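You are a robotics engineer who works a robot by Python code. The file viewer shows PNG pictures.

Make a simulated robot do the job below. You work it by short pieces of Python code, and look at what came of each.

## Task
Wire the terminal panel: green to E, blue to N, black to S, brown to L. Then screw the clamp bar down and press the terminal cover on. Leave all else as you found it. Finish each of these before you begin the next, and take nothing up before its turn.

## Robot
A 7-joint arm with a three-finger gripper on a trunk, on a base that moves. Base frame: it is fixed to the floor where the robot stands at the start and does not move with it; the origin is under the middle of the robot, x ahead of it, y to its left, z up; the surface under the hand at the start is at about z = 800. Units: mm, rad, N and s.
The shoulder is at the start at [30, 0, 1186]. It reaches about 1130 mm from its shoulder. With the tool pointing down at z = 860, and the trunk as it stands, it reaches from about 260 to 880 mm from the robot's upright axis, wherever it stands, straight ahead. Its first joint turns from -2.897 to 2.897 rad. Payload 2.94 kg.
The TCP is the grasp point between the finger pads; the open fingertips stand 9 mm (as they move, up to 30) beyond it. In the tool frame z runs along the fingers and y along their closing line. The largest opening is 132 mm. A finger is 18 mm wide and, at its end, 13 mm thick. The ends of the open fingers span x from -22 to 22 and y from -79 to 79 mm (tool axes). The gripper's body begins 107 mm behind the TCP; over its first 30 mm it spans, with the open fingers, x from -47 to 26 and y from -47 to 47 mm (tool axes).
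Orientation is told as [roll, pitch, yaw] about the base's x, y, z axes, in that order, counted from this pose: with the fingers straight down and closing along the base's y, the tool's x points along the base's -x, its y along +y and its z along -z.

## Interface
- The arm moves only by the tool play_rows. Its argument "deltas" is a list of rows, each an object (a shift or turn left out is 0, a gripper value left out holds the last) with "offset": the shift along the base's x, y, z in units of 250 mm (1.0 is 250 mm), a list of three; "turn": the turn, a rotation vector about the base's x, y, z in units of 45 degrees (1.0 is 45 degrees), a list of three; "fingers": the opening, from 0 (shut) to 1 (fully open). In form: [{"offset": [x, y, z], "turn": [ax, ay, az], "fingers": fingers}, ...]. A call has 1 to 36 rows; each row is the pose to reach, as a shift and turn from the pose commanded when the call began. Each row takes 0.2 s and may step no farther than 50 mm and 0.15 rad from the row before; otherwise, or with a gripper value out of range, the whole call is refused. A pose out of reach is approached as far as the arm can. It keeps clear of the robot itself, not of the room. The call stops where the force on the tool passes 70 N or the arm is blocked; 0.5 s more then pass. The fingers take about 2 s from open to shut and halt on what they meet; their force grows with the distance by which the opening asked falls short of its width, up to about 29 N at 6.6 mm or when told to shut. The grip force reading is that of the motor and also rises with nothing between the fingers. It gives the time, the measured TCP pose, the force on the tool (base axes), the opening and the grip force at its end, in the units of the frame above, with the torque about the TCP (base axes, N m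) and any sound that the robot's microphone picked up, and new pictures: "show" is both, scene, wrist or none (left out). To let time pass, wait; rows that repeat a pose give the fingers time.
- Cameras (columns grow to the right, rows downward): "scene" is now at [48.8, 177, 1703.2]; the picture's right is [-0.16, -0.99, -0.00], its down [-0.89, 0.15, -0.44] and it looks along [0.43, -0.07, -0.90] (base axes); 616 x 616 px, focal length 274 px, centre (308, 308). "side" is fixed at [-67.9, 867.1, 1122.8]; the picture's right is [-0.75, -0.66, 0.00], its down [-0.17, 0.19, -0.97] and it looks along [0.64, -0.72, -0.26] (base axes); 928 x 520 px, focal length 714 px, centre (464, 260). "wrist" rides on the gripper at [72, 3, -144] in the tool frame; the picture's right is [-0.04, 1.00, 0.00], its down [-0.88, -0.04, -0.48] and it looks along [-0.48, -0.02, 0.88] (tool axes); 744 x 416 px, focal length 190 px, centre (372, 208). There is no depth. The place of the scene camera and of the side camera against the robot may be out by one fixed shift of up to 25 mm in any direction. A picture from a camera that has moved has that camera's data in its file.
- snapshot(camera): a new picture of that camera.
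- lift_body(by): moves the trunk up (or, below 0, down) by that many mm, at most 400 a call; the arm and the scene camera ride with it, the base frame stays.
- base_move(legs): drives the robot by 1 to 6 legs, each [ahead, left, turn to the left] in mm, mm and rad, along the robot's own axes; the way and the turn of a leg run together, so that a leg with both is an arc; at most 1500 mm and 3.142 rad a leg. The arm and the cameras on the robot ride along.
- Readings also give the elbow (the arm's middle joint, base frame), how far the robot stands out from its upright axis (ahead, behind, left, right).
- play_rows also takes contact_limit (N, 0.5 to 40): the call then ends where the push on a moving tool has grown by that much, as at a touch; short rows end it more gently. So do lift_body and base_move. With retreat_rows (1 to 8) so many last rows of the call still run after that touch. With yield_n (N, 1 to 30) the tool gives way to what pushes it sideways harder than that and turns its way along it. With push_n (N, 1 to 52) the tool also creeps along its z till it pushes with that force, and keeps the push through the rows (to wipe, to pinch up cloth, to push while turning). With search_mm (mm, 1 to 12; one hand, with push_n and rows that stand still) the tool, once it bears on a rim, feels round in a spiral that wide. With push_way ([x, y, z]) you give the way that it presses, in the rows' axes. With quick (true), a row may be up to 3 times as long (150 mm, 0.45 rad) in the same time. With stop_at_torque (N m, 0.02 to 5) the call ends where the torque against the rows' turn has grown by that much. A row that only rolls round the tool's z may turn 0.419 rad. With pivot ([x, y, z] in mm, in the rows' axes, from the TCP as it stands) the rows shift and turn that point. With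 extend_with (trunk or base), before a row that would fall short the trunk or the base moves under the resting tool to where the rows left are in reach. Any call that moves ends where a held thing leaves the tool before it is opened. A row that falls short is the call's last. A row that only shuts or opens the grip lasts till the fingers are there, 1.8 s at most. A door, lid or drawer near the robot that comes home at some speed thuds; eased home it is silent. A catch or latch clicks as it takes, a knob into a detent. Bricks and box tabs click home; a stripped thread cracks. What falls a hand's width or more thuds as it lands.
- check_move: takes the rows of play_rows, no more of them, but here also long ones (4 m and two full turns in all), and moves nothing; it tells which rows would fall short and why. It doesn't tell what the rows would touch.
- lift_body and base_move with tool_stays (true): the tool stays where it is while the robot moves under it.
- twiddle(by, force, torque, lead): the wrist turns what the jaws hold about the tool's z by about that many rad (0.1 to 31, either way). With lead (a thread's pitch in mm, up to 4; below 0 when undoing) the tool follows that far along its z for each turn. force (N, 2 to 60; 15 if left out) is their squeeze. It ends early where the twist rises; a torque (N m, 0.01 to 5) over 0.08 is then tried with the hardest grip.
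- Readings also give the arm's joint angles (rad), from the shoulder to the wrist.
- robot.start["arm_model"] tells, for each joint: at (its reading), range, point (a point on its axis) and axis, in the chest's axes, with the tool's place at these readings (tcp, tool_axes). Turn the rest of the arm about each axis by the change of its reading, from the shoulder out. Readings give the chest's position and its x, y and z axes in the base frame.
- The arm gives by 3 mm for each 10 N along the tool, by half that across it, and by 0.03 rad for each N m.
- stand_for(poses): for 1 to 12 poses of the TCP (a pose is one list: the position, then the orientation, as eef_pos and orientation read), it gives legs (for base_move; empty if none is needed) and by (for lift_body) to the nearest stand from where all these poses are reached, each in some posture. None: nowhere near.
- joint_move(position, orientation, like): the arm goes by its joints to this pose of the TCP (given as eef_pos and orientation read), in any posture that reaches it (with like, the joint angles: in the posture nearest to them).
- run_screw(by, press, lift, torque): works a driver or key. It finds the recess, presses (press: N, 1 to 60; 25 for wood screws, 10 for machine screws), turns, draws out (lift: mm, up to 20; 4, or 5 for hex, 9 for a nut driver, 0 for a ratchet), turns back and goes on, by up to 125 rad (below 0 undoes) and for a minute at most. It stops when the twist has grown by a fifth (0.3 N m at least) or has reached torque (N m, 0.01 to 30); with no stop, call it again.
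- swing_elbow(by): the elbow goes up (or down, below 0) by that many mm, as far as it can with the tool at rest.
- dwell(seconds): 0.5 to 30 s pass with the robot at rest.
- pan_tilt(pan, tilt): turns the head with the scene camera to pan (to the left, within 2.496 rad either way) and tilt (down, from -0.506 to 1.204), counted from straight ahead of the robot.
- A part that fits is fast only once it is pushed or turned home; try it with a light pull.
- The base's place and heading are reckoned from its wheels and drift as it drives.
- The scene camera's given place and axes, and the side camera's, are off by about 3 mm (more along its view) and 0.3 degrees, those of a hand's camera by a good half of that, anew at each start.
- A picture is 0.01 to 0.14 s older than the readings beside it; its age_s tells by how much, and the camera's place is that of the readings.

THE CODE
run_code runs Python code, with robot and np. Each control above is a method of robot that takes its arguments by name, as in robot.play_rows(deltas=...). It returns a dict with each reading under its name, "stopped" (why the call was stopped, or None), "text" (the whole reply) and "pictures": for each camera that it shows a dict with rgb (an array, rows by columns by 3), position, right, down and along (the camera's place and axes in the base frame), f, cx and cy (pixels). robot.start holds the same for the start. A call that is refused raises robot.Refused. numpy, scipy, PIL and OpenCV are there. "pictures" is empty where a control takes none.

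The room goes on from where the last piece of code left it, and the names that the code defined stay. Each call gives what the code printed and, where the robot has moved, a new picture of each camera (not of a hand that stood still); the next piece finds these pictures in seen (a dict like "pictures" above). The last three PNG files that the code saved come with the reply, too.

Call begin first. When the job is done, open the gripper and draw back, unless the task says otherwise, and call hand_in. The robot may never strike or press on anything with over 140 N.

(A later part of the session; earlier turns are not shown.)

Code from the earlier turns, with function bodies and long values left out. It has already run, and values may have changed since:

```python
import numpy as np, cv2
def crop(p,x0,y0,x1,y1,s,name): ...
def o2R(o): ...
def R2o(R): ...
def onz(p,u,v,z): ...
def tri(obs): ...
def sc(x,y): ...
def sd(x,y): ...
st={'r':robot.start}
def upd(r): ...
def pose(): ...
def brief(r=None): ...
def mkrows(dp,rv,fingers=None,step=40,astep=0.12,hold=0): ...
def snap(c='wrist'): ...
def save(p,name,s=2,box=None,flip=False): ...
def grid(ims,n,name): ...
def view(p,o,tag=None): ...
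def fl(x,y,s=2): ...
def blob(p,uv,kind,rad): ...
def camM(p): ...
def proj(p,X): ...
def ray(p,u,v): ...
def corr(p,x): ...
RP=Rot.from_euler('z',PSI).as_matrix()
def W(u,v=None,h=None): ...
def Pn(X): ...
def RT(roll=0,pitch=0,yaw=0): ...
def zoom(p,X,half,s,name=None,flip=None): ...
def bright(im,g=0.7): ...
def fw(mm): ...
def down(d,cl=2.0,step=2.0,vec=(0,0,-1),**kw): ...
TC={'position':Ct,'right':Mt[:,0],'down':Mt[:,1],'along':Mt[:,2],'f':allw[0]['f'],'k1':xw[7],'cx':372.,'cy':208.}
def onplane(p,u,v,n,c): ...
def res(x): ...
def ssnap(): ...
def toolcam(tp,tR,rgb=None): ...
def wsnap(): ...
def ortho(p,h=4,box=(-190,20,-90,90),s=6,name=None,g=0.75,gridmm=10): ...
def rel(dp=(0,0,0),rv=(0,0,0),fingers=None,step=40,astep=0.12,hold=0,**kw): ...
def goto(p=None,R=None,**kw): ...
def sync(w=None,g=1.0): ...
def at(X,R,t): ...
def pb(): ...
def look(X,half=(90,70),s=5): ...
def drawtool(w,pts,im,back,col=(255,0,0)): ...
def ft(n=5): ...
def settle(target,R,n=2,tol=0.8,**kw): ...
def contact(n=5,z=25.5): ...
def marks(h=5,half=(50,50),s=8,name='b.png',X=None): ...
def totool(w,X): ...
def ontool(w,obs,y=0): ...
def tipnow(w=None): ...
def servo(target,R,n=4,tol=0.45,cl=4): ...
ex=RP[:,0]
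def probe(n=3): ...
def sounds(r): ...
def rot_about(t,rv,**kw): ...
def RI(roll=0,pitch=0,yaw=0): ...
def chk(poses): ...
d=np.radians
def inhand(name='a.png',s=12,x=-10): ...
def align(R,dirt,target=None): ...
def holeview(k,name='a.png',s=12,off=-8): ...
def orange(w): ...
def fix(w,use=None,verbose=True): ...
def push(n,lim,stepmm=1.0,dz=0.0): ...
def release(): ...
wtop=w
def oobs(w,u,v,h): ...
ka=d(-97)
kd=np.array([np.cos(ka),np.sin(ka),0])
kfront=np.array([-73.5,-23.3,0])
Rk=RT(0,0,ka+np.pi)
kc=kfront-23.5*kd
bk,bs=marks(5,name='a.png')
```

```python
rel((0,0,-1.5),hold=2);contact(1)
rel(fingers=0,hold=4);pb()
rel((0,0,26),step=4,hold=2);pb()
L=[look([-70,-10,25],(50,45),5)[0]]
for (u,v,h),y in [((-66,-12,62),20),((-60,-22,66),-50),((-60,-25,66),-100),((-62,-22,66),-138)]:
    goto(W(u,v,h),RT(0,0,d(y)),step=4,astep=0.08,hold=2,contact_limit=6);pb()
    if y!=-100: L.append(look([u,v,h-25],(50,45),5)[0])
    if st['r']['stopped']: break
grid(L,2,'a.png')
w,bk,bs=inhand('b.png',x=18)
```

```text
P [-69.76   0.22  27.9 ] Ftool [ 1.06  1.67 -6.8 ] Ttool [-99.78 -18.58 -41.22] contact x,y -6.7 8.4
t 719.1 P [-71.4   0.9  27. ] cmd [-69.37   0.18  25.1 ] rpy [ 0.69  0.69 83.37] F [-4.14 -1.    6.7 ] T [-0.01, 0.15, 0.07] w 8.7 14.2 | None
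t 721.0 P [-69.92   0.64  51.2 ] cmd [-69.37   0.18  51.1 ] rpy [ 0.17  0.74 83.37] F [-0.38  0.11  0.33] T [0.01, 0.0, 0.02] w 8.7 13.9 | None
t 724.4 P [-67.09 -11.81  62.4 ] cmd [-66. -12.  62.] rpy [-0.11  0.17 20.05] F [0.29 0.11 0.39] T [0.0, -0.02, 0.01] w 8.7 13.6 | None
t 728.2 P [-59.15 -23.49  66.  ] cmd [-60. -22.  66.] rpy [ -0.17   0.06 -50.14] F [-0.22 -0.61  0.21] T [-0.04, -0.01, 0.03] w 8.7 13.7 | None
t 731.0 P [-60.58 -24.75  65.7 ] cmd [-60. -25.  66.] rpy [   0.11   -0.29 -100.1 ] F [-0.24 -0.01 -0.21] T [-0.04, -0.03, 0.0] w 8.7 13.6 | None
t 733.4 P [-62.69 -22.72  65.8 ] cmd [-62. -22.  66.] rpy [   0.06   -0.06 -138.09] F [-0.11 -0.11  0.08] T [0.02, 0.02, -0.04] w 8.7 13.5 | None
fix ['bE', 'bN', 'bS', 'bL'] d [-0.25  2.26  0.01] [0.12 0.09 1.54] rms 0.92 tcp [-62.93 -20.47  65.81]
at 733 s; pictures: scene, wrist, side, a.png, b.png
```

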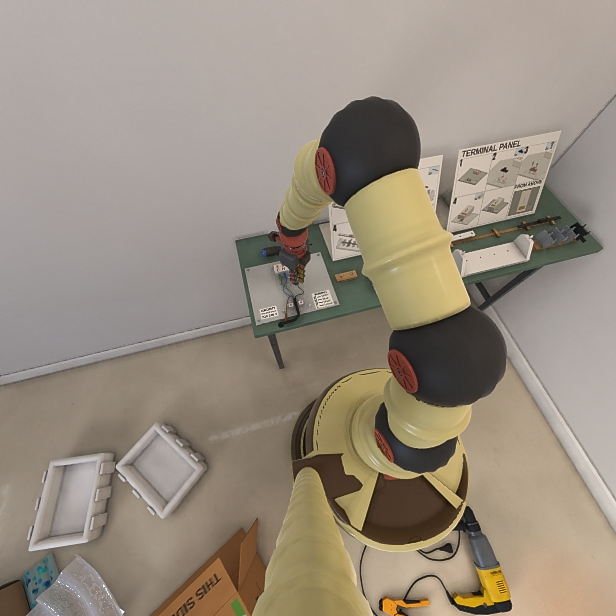

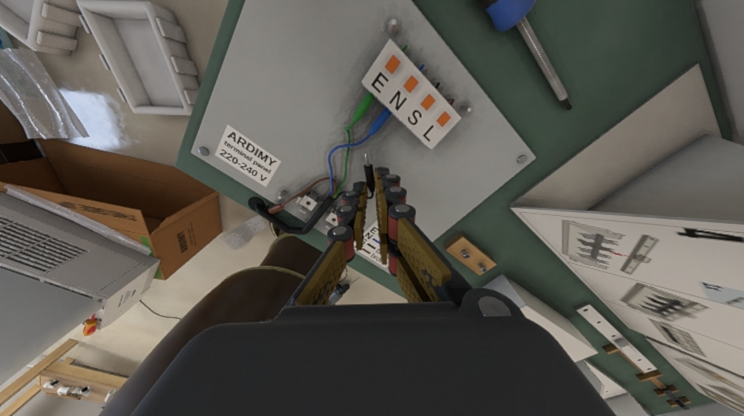

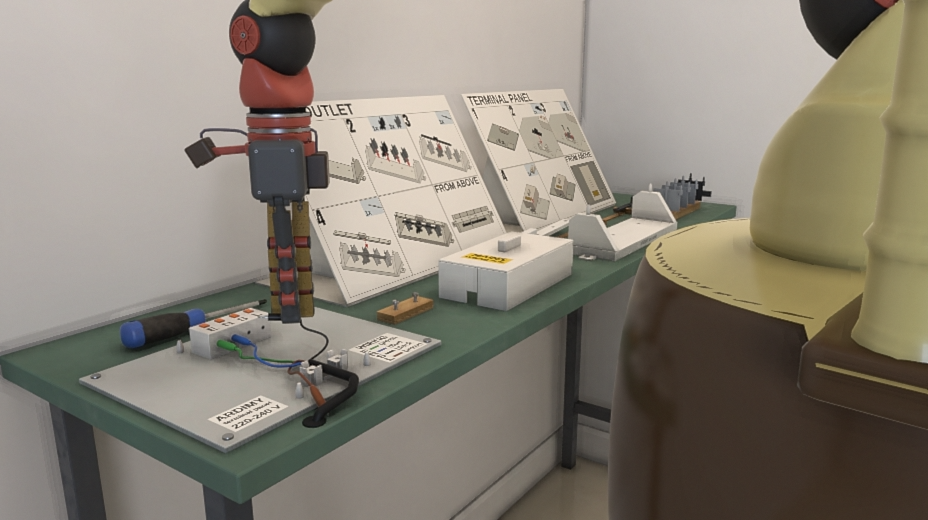

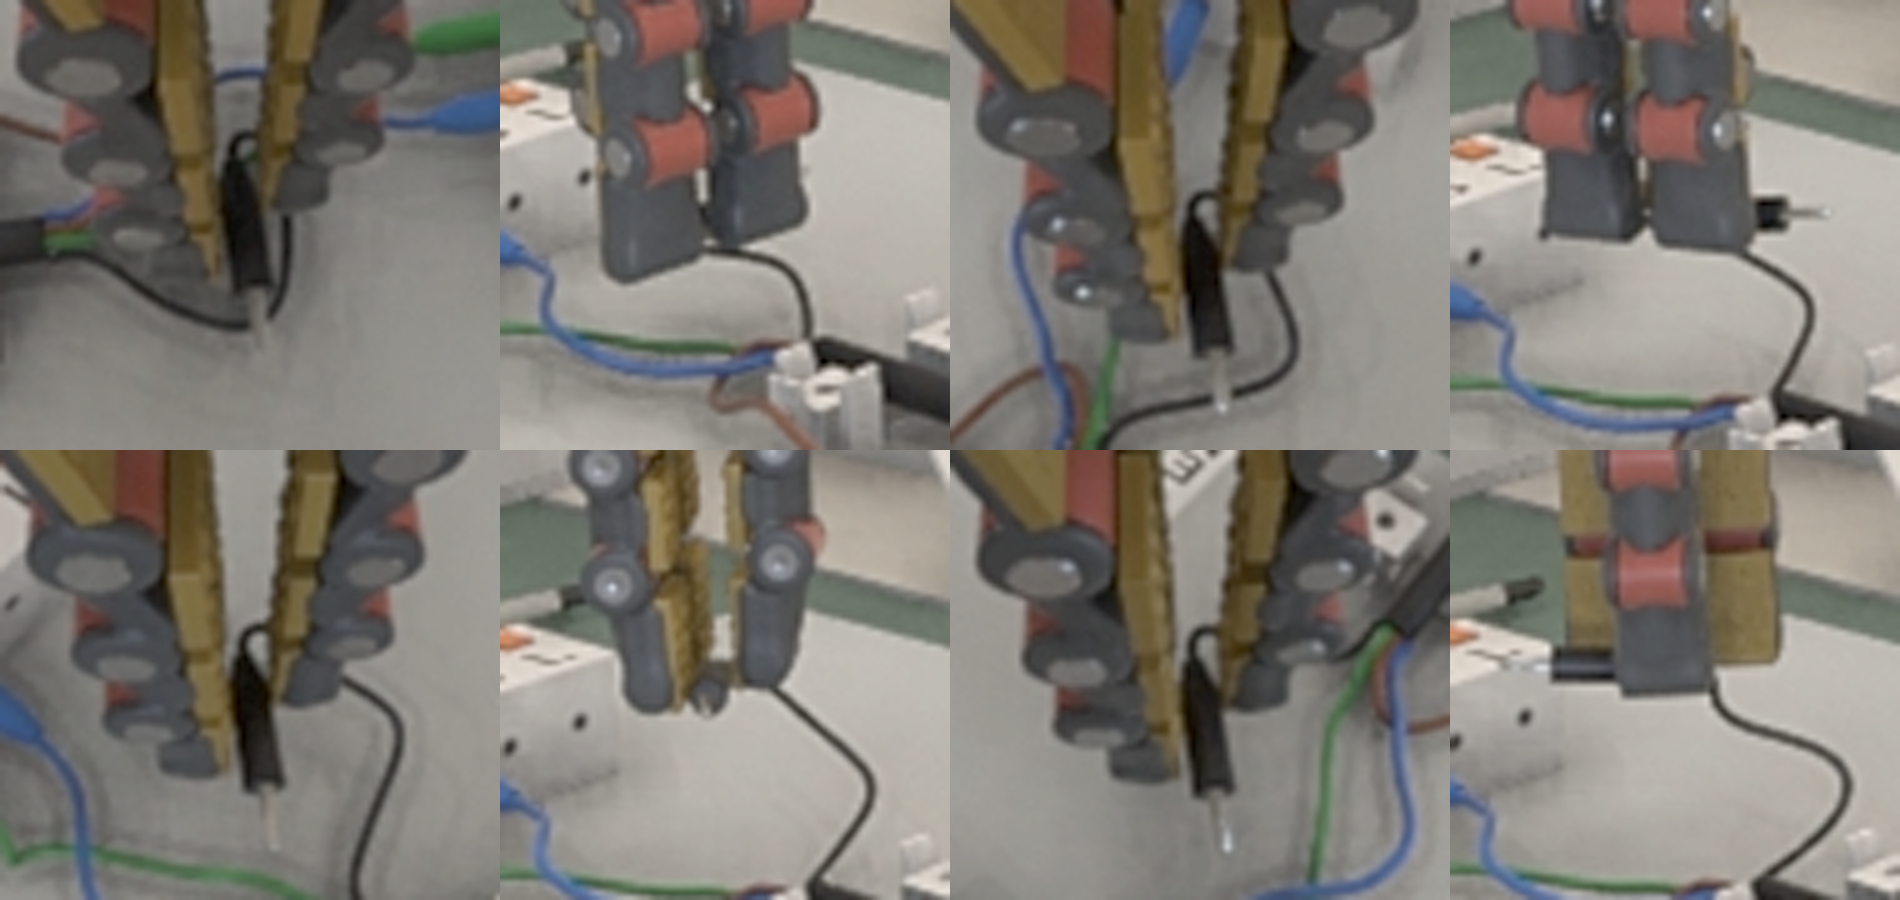

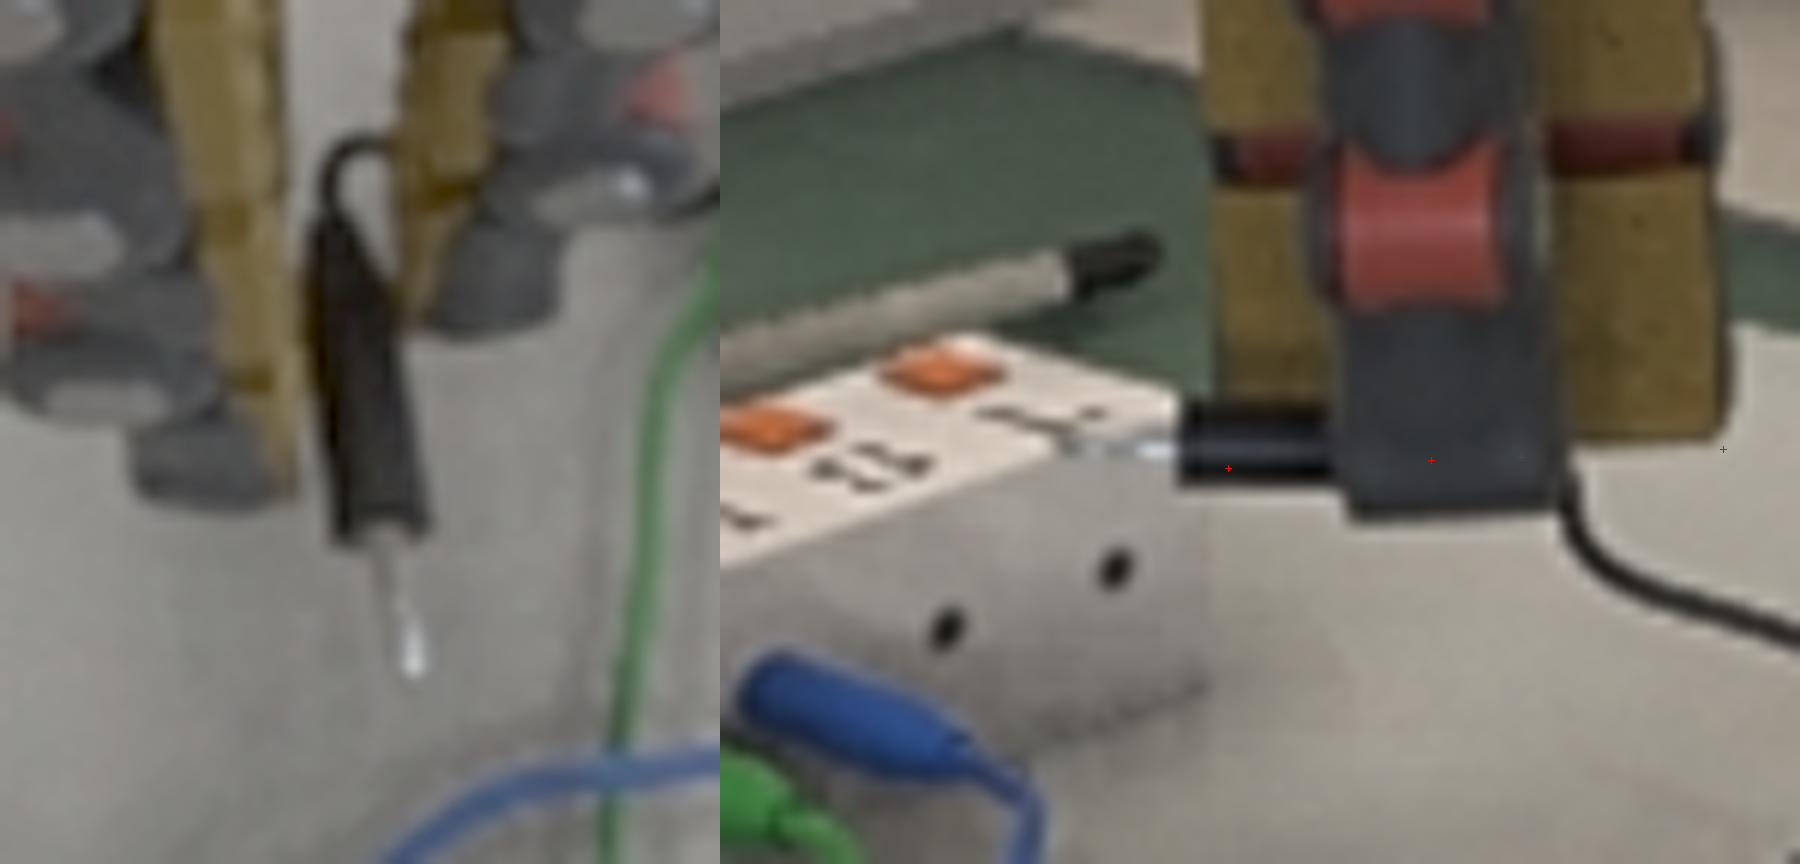

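```python
def level(u,v,yaw,lim=17):
    goto(W(u,v,48),RT(0,0,d(yaw)),step=4,astep=0.08,hold=1,contact_limit=5);pb()
    rel((0,0,-24),step=1.5,contact_limit=2.5,hold=2);pb()
    rel(fingers=fw(5.5),hold=3);pb()
    L=[look([u+10,v,6],(45,36),6)[0]]
    for i in range(10):
        rel((0,0,-1.2),hold=1);f=contact(1)
        if f[2]<-lim: break
    L.append(look([u+10,v,6],(45,36),6)[0])
    rel((0,0,6),step=2,hold=1)
    rel(fingers=0,hold=3)
    rel((0,0,20),step=3,hold=3);pb()
    L.append(look([u+10,v,20],(45,36),6)[0])
    grid(L,2,'a.png')
level(-52,-50,-152)
goto(W(-55,-45,50),RT(0,0,d(-138)),step=4,astep=0.08,hold=3);pb()
w,bk,bs=inhand('b.png',x=18)
```

```text
t 735.6 P [-53.02 -49.86  47.2 ] cmd [-52. -50.  48.] rpy [  -0.06   -0.06 -152.19] F [ 0.64 -0.57 -0.4 ] T [0.03, 0.06, -0.02] w 8.7 14.4 | None
t 739.5 P [-51.18 -49.55  27.1 ] cmd [-51.18 -49.55  27.1 ] rpy [  -0.06   -0.06 -152.07] F [ 0.02 -0.81  0.4 ] T [-0.01, -0.01, -0.02] w 8.7 13.3 | stopped in row 17: the force on the tool changed by as much as was ask
t 740.5 P [-51.28 -49.54  27.2 ] cmd [-51.18 -49.55  27.1 ] rpy [  -0.06   -0.06 -152.07] F [-0.03  0.22  0.87] T [0.0, 0.0, 0.05] w 8.7 13.8 | None
P [-51.18 -49.55  26.6 ] Ftool [-0.29 -0.17 -2.98] Ttool [ 25.1  -55.42  -9.97] contact x,y -16.1 -7.0
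P [-50.95 -48.27  26.5 ] Ftool [-1.09 -0.01 -5.85] Ttool [ 41.72 -80.35 -30.04] contact x,y -9.0 -7.1
P [-50.95 -48.27  26.4 ] Ftool [-1.16  0.1  -6.74] Ttool [  36.34 -108.07   -0.  ] contact x,y -11.7 -5.8
P [-51.03 -48.06  26.2 ] Ftool [-1.73 -0.44 -8.83] Ttool [  69.65 -121.85    0.03] contact x,y -8.8 -6.6
P [-51.04 -48.16  26.1 ] Ftool [ -0.99  -3.07 -11.48] Ttool [108.35 -71.78  10.36] contact x,y -4.1 -2.6
!! off by [0.2 1.3 6.1]
P [-50.67 -48.5   26.  ] Ftool [ -1.96  -4.49 -14.04] Ttool [ 216.4  -108.04    0.32] contact x,y -4.1 -7.3
!! off by [1.  0.8 6.6]
P [-50.01 -48.87  25.3 ] Ftool [ -2.13  -3.12 -16.24] Ttool [ 144.31 -144.14    0.72] contact x,y -5.5 -4.0
!! off by [1.2 0.9 7.6]
P [-50.36 -48.43  25.  ] Ftool [ -3.85  -1.9  -20.37] Ttool [ 91.75 -82.79  90.15] contact x,y 0.8 -2.1
t 757.4 P [-50.07 -49.46  43.5 ] cmd [-51.18 -49.55  43.5 ] rpy [  -0.11    0.   -152.02] F [-0.26 -0.19  0.05] T [0.01, -0.05, 0.01] w 8.3 13.3 | None
t 758.9 P [-54.26 -44.31  48.9 ] cmd [-55. -45.  50.] rpy [  -0.11   -0.06 -137.92] F [0.08 0.24 0.04] T [0.01, -0.05, -0.04] w 8.3 13.3 | None
fix ['bE', 'bN', 'bS', 'bL'] d [-0.68  0.94  0.11] [0.06 0.01 1.19] rms 0.52 tcp [-54.94 -43.36  49.01]
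at 759 s; pictures: scene, wrist, side, a.png, b.png
```

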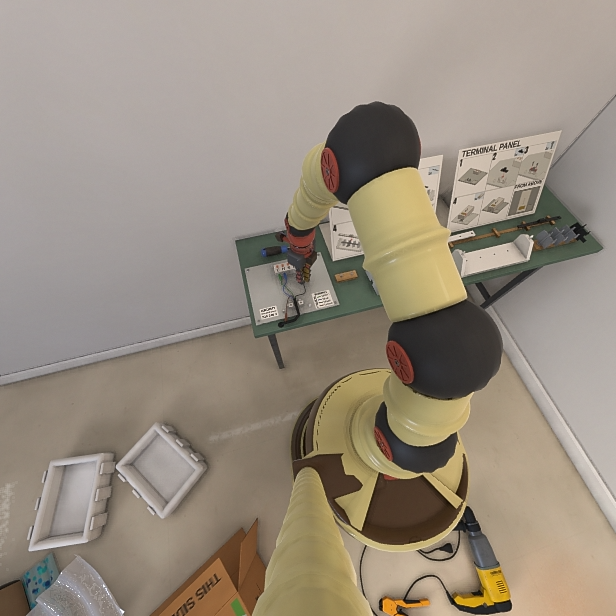

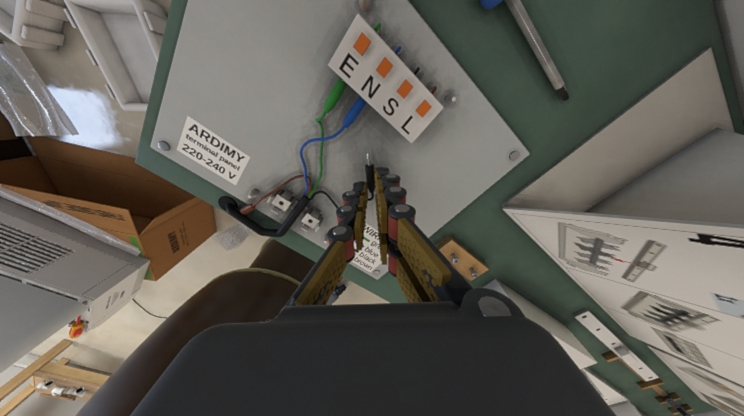

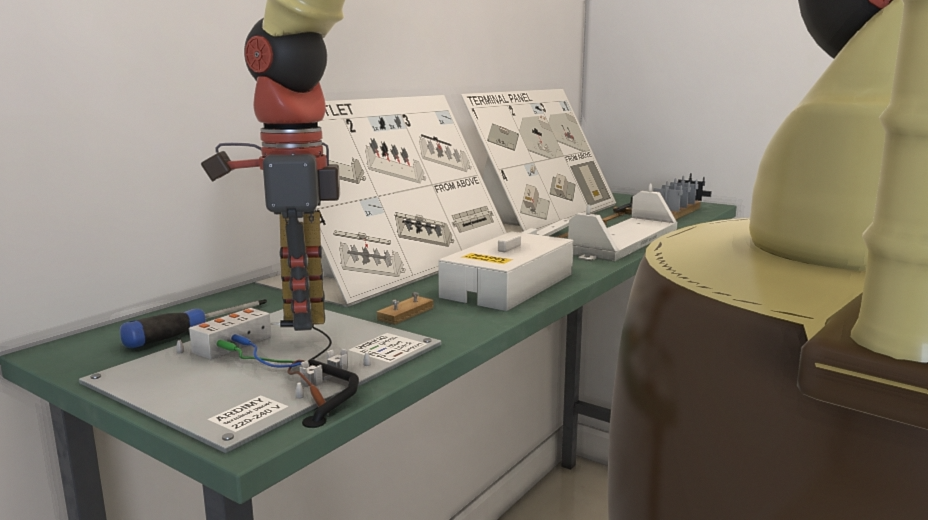

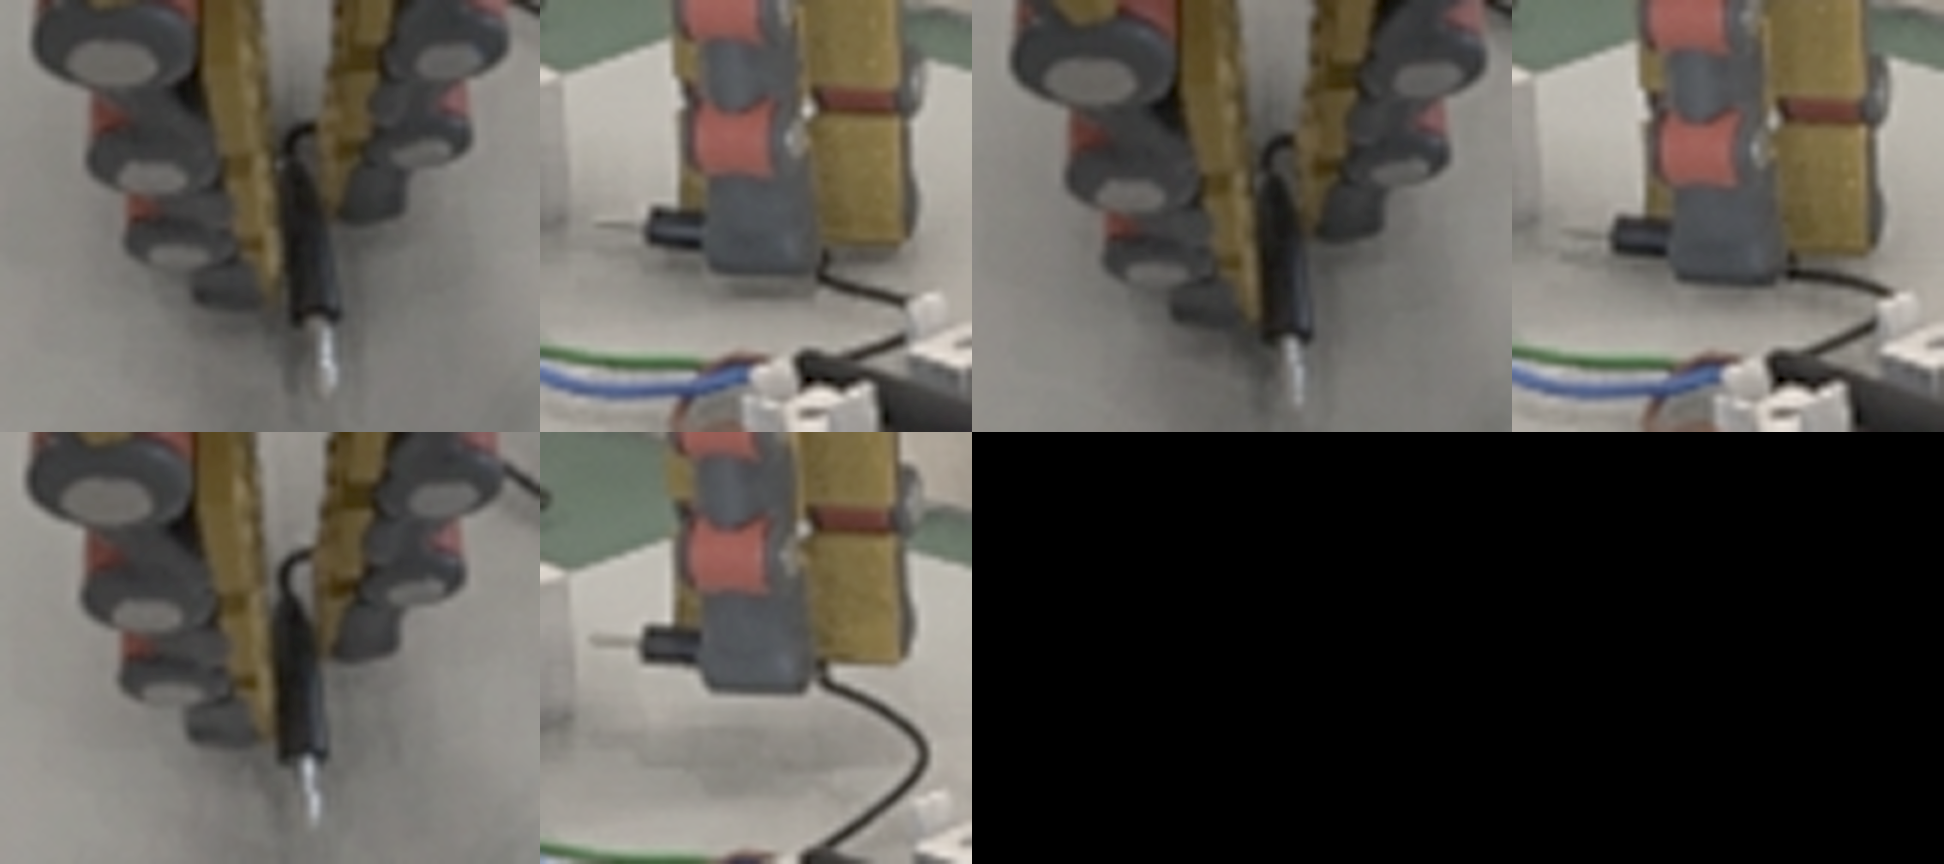

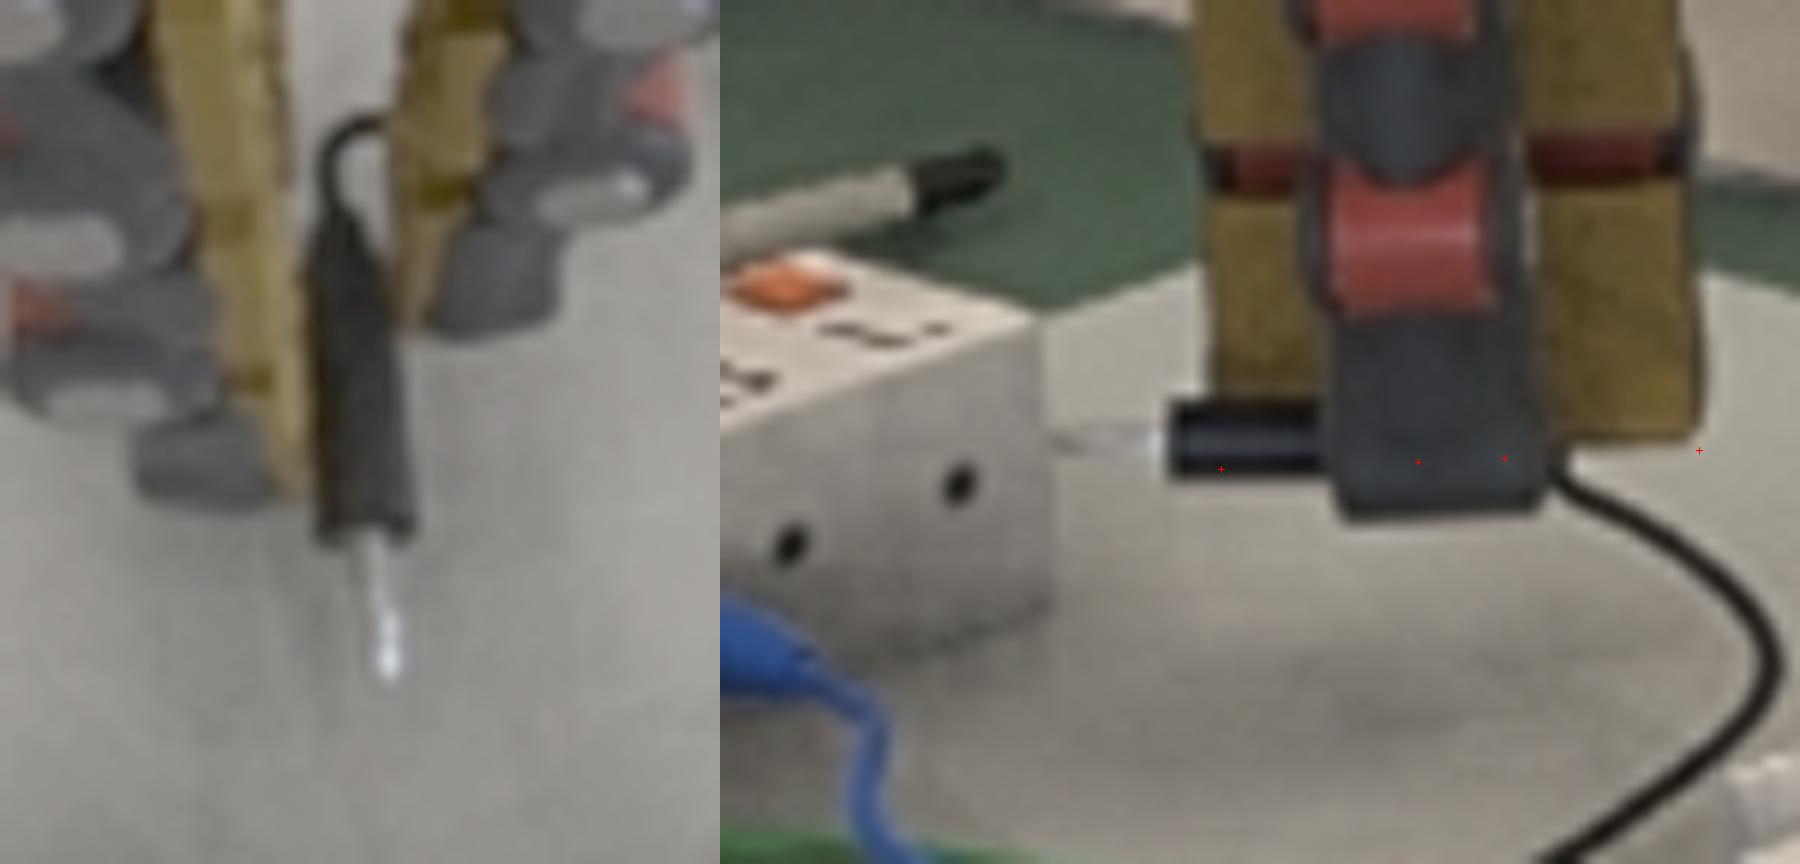

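```python
pts={}
for n,a,b in [('tip',(391,688),(1053,438)),('front',(367,533),(1170,440))]:
    X,e=tri([bk(*a),bs(*b)]);pts[n]=totool(w,X);print(n,pts[n],e)
print(ontool(w,bs(1180,401),-.5),ontool(w,bs(1315,399),0),ontool(w,bs(1180,480),-.5),ontool(w,bs(1315,479),0),'pad corner',ontool(w,bs(1690,439),4))
print([onplane(TC,*bk(*q)[1:],[0,0,1],21) for q in[(348,290),(358,400),(366,520),(391,684)]])
for i in range(3):
    r=rel(fingers=0,hold=3);print(r['grip_width'],r['gripper_force'])
print(r['text'])
```

```text
tip [36.46 -1.38 19.32] [[0.1, 0.3], [-0.2, 0.0]]
front [25.56 -0.38 20.17] [[-0.1, -0.3], [0.2, -0.1]]
[24.63 -0.5  16.43] [12.46  0.   16.93] [25.13 -0.5  24.18] [12.94  0.   24.8 ] pad corner [-21.2    4.    23.78]
[array([ 5.88,  0.17, 21.  ]), array([14.83, -0.18, 21.  ]), array([24.11, -0.32, 21.  ]), array([36.08, -1.51, 21.  ])]
8.3 13.8
8.3 13.2
8.3 13.0
time_s: 761.6
eef_pos: [562.4, 416.8, 857.5]
orientation: [-0.002, -0.001, -2.305]
force: [0.6, -0.8, 0.0]
mean force: [0.04, 0.04, 0.12]
torque: [0.01, 0.0, 0.02]
grip_width: 8.3
gripper_force: 13.0
joint angles: [-0.206, 0.377, 0.632, 1.599, 0.003, 0.532, 2.51]
elbow: [317.8, 365.3, 1461.7]
joints allow a turn about the tool's z of: [0.349, -5.411]
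trunk travel left (down, up): [-236.0, 304.0]
robot x, y, heading: [-0.1, 300.3, 0.005]
stands out: [639.0, 270.0, 277.0, 270.0]
chest position: [4.6, 305.0, 1171.0]
chest axes: [[1.0, 0.0018, -0.0049], [-0.0018, 1.0, -0.0018], [0.0049, 0.0018, 1.0]]
head pan, tilt: [-0.162, 1.112]
at 762 s; pictures: scene, wrist, side
```

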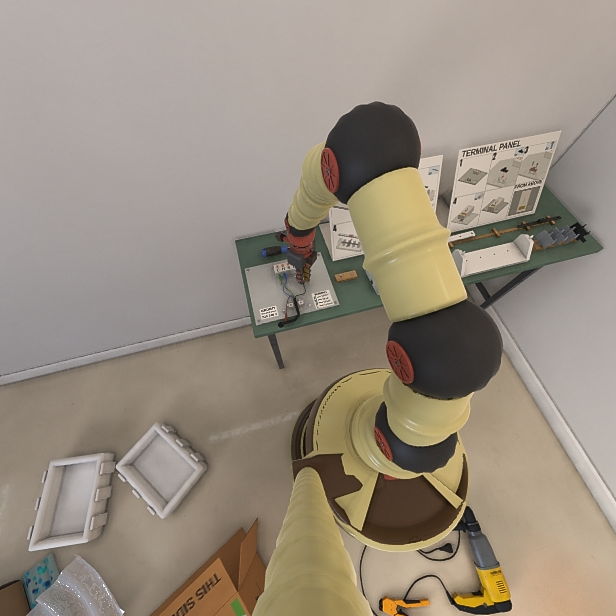

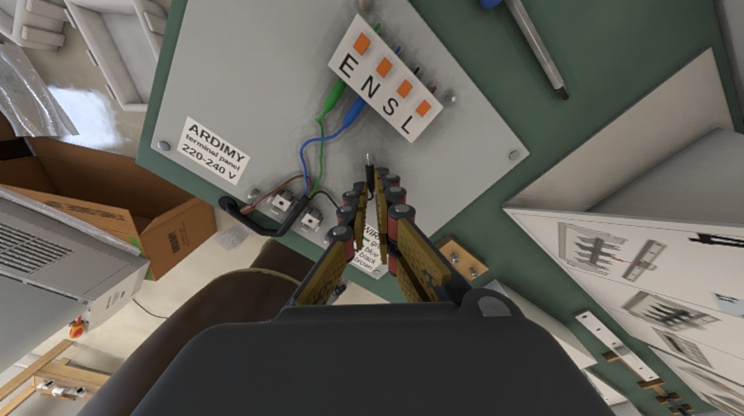

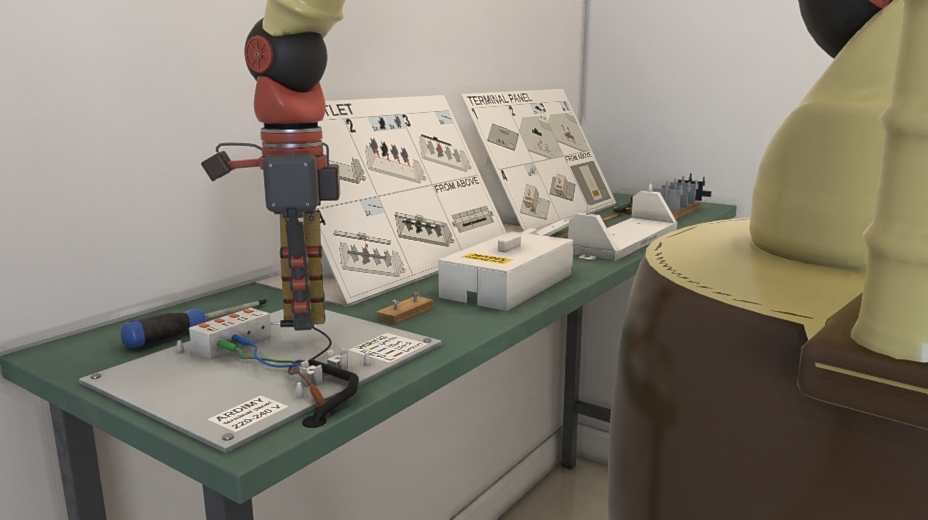

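```python
tip=np.array([36.4,-1.4,19.4]);dirt=[1,-0.055,-0.055]
Ri=align(RI(d(25),0,d(-179.9)),dirt)
goto(W(-58,-35,62),step=4,contact_limit=6)
goto(at([-15,-14,36],Ri,tip),Ri,step=4,astep=0.06,contact_limit=6,hold=1);pb()
goto(at([-7,-10,26],Ri,tip),Ri,step=3,contact_limit=4,hold=1);pb()
w=servo([-4,-9.95,15.2],Ri,n=7);pb()
w,bk,bs=holeview('hS')
```

```text
t 766.3 P [-49.58 -22.37  55.4 ] cmd [-50.3  -22.52  55.61] rpy [-24.98  -3.95 178.44] F [ 0.37 -0.34  0.1 ] T [-0.02, 0.01, 0.01] w 8.3 12.9 | None
t 767.6 P [-41.35 -17.69  45.7 ] cmd [-42.3  -18.52  45.61] rpy [-24.98  -3.95 178.56] F [0.16 0.59 0.7 ] T [-0.01, 0.01, -0.02] w 8.3 12.8 | None
  tip [-6.53 -8.1  26.24] meas [-5.98 -9.13 26.24] rot err [-0.04  0.22 -0.1 ]
  tip [ -4.69 -10.08  15.56] meas [ -4.04 -11.    15.34] rot err [-0.05  0.23 -0.07]
t 769.4 P [-39.43 -19.5   34.8 ] cmd [-39.77 -20.37  34.57] rpy [-24.98  -3.95 178.44] F [ 0.   -0.17 -0.27] T [-0.02, 0.01, 0.0] w 8.3 13.6 | None
fix ['bE', 'bN', 'bS', 'bL'] d [-0.63  0.86  0.24] [ 0.01 -0.1   1.91] rms 0.55 tcp [-40.06 -18.64  35.04]
at 769 s; pictures: scene, wrist, side, a.png
```

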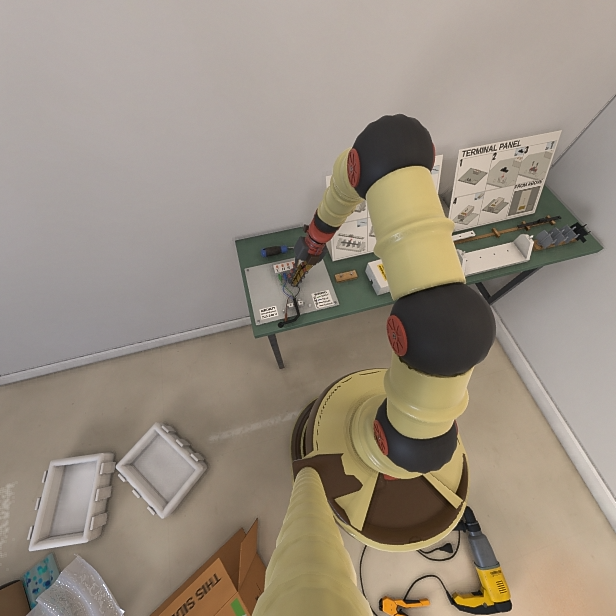

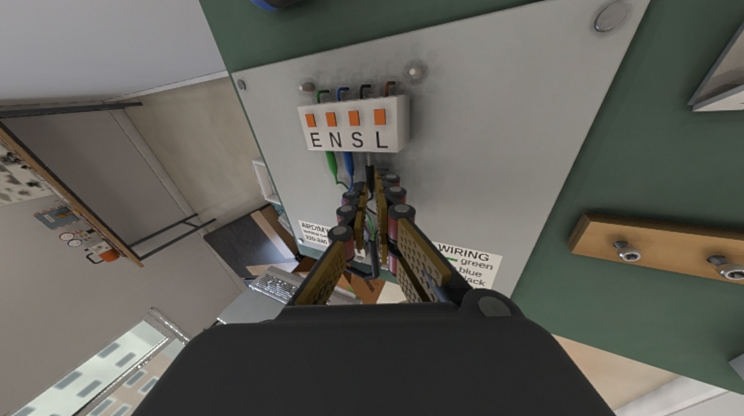

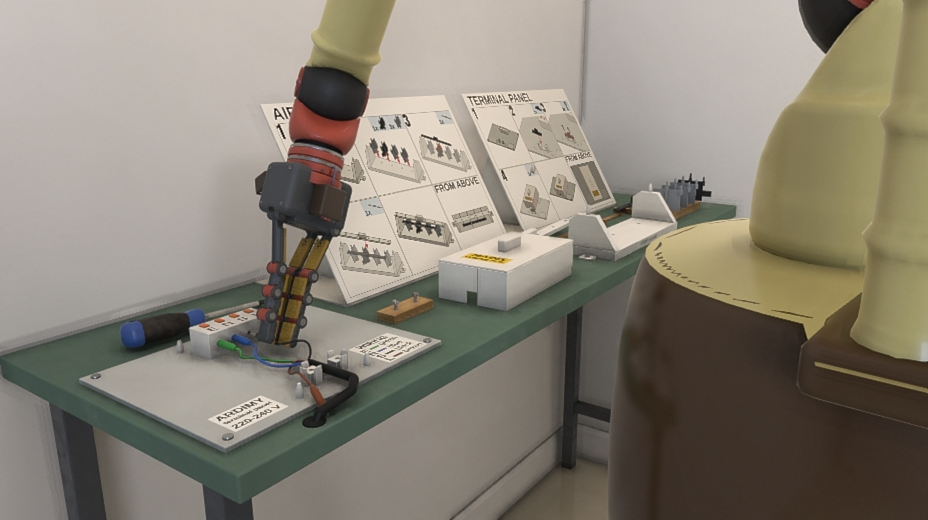

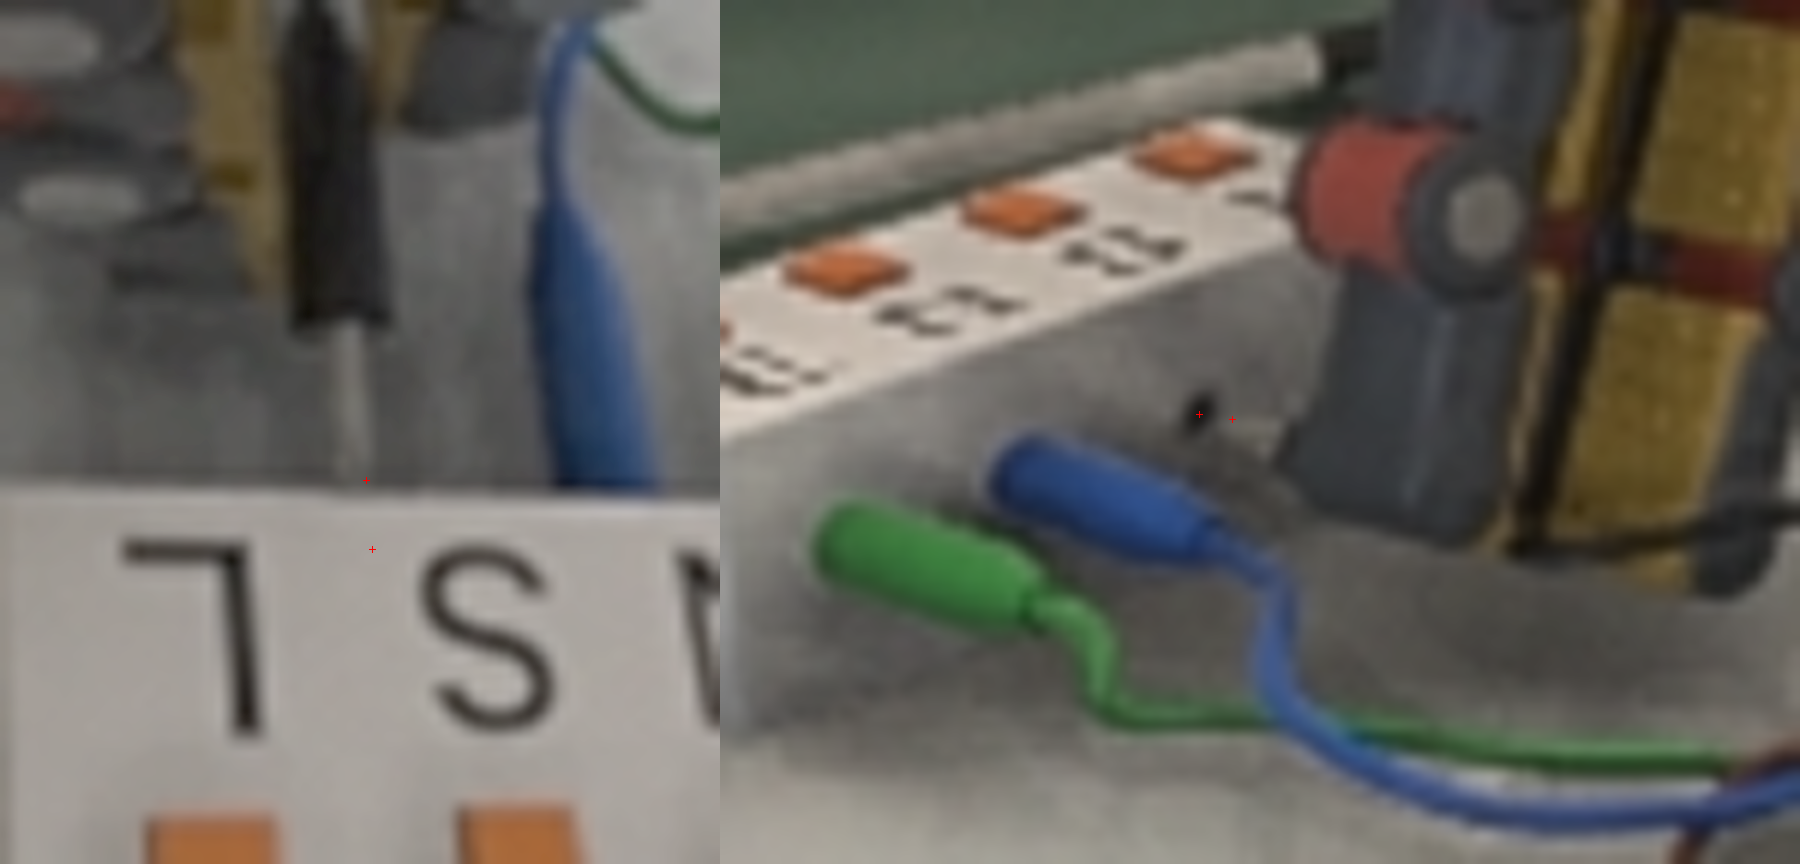

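```python
tip=np.array([36.4,-0.7,19.4])
w=servo([-3.5,-9.95,15.2],Ri,n=4,tol=0.4)
push(8,5)
w,bk,bs=holeview('hS')
```

```text
tip [ -4.73 -10.7   15.28] meas [ -4.08 -11.64  15.04] rot err [-0.05  0.23 -0.06]
  tip [-3.63 -9.73 13.87] meas [ -2.63 -11.18  13.84] rot err [-0.1   1.37  0.03]
  tip [ -3.2  -10.14  15.76] meas [ -1.91 -12.06  15.24] rot err [-0.06  0.23 -0.04]
  tip [ -3.23 -10.5   15.42] meas [ -2.72 -12.23  13.93] rot err [ 0.21  0.32 -0.08]
  tip [ -4.36 -10.27  14.92] meas [ -4.37 -12.56  14.03]
tip [-3.34 -9.31 14.77] meas [ -3.26 -10.28  14.42] F [-0.03 -0.1  -0.14] w 8.3
tip [-2.37 -9.73 15.26] meas [ -2.5  -10.93  15.12] F [-0.29 -0.27  0.18] w 8.3
tip [-1.44 -9.99 14.36] meas [ -0.94 -12.09  13.22] F [-0.25 -0.45  0.05] w 8.3
tip [-0.22 -9.28 13.73] meas [  1.29 -11.42  13.41] F [-0.19 -0.11 -0.38] w 8.3
tip [ 0.22 -9.58 13.95] meas [  1.47 -11.64  13.51] F [-2.03 -0.02 -0.01] w 8.3
tip [ 1.97 -9.46 15.15] meas [  3.32 -11.13  14.92] F [-2.97 -0.38 -0.83] w 8.3
tip [ 2.58 -9.5  15.21] meas [  3.51 -10.98  14.92] F [-1.11 -0.66 -0.77] w 8.3
tip [ 4.32 -9.47 15.33] meas [  5.57 -11.77  14.82] F [-2.58 -1.15 -0.55] w 8.3
fix ['bE', 'bN', 'bS', 'bL'] d [-1.28  2.38  0.3 ] [-0.16 -0.12  0.17] rms 1.04 tcp [-30.98 -17.32  35.  ]
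at 778 s; pictures: scene, wrist, side, a.png
```

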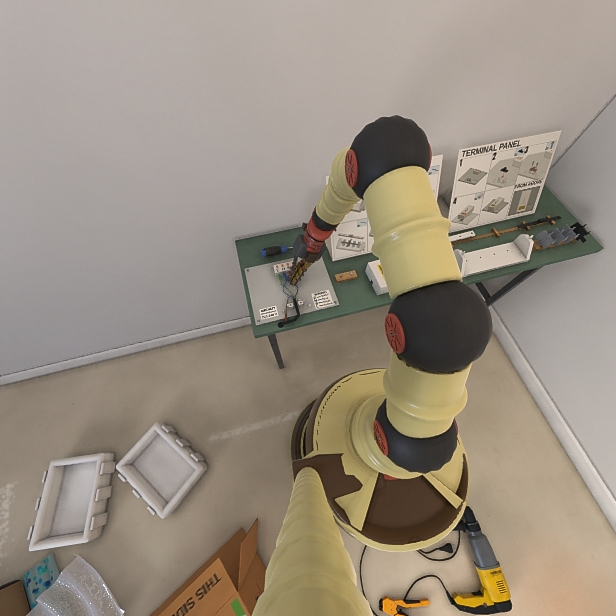

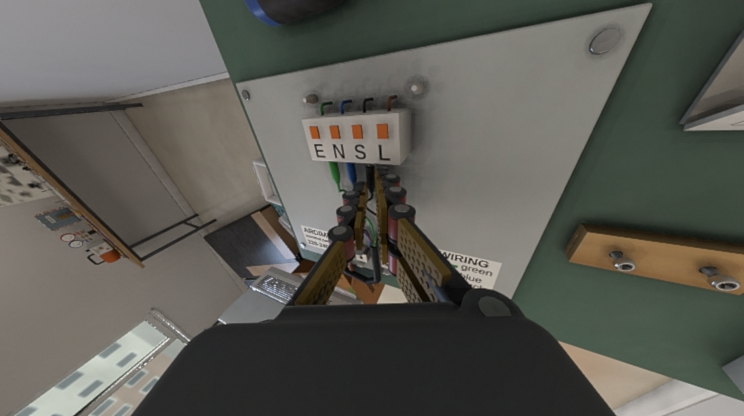

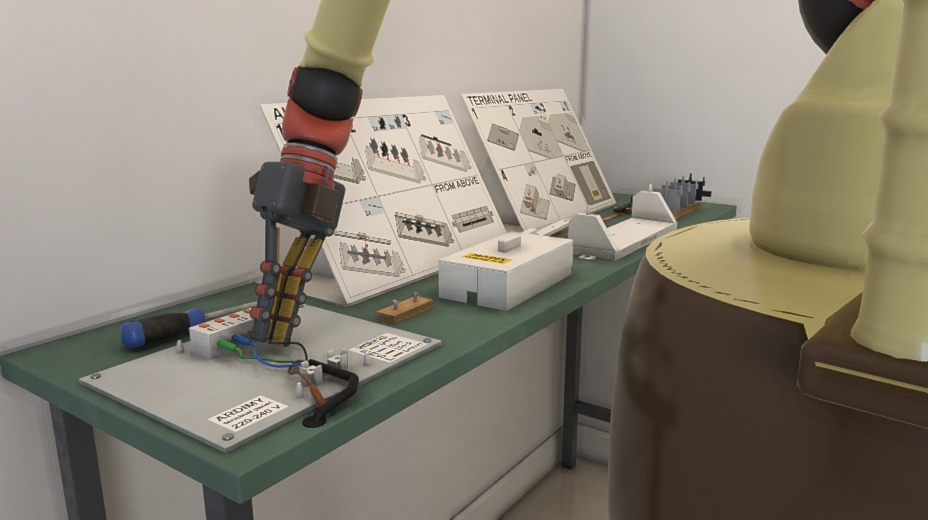

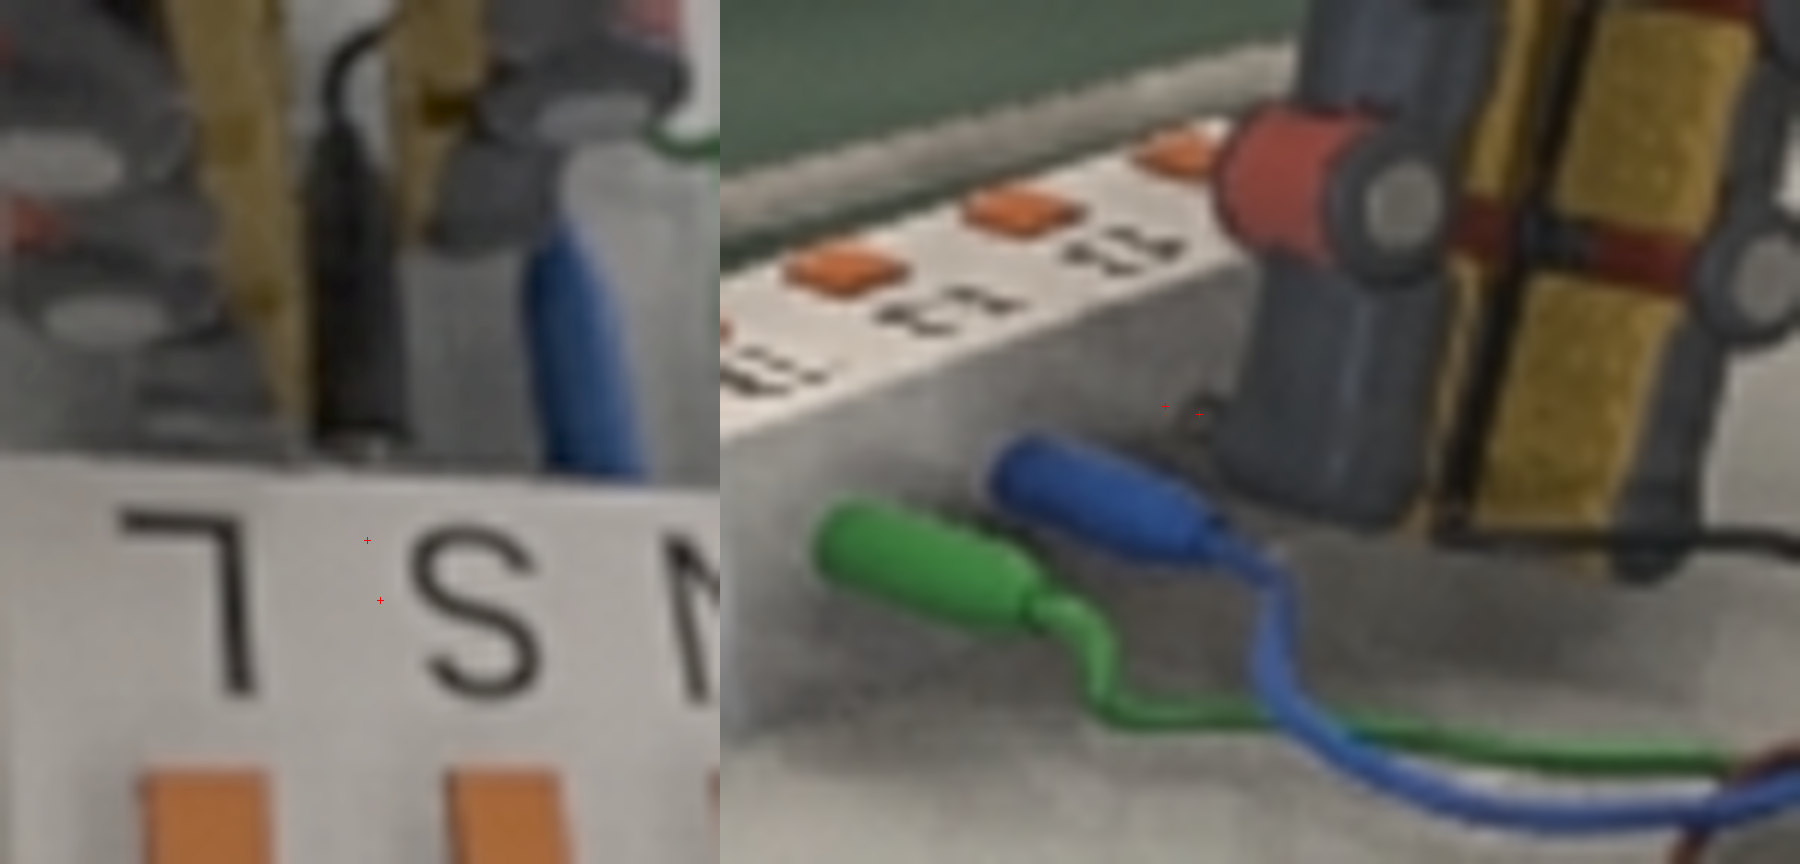

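```python
import inspect
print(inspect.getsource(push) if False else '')
r=push(18,16)
```

```text
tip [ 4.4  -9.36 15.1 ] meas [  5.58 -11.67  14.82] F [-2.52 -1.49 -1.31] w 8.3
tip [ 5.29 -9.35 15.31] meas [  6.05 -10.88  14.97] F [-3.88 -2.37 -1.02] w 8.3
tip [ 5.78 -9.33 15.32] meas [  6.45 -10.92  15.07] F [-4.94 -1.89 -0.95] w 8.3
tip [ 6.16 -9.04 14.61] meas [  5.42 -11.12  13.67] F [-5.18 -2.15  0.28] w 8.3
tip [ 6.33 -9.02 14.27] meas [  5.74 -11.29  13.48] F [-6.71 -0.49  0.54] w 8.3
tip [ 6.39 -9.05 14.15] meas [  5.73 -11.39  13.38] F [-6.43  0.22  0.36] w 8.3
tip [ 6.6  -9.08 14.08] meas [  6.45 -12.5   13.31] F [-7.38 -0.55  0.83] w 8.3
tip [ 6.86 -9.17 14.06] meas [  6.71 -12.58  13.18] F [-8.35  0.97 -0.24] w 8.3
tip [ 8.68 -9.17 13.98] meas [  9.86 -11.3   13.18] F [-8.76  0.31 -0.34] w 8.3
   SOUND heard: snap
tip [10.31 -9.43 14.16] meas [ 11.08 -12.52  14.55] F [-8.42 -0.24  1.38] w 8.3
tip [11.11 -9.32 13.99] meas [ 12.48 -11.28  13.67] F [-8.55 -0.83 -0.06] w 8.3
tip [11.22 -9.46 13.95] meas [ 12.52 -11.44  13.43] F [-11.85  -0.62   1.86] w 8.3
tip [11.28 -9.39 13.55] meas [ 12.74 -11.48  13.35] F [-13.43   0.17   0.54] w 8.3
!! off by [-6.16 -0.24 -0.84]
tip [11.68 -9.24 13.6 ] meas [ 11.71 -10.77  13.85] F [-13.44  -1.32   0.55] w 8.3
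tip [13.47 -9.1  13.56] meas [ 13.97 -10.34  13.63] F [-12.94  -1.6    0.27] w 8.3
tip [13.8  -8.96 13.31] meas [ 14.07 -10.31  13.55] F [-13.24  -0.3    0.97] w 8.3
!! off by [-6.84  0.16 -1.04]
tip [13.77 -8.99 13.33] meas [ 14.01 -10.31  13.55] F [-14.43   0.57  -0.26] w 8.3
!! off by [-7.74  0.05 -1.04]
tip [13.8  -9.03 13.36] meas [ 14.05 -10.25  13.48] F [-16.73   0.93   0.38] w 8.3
at 791 s; pictures: scene, wrist, side
```

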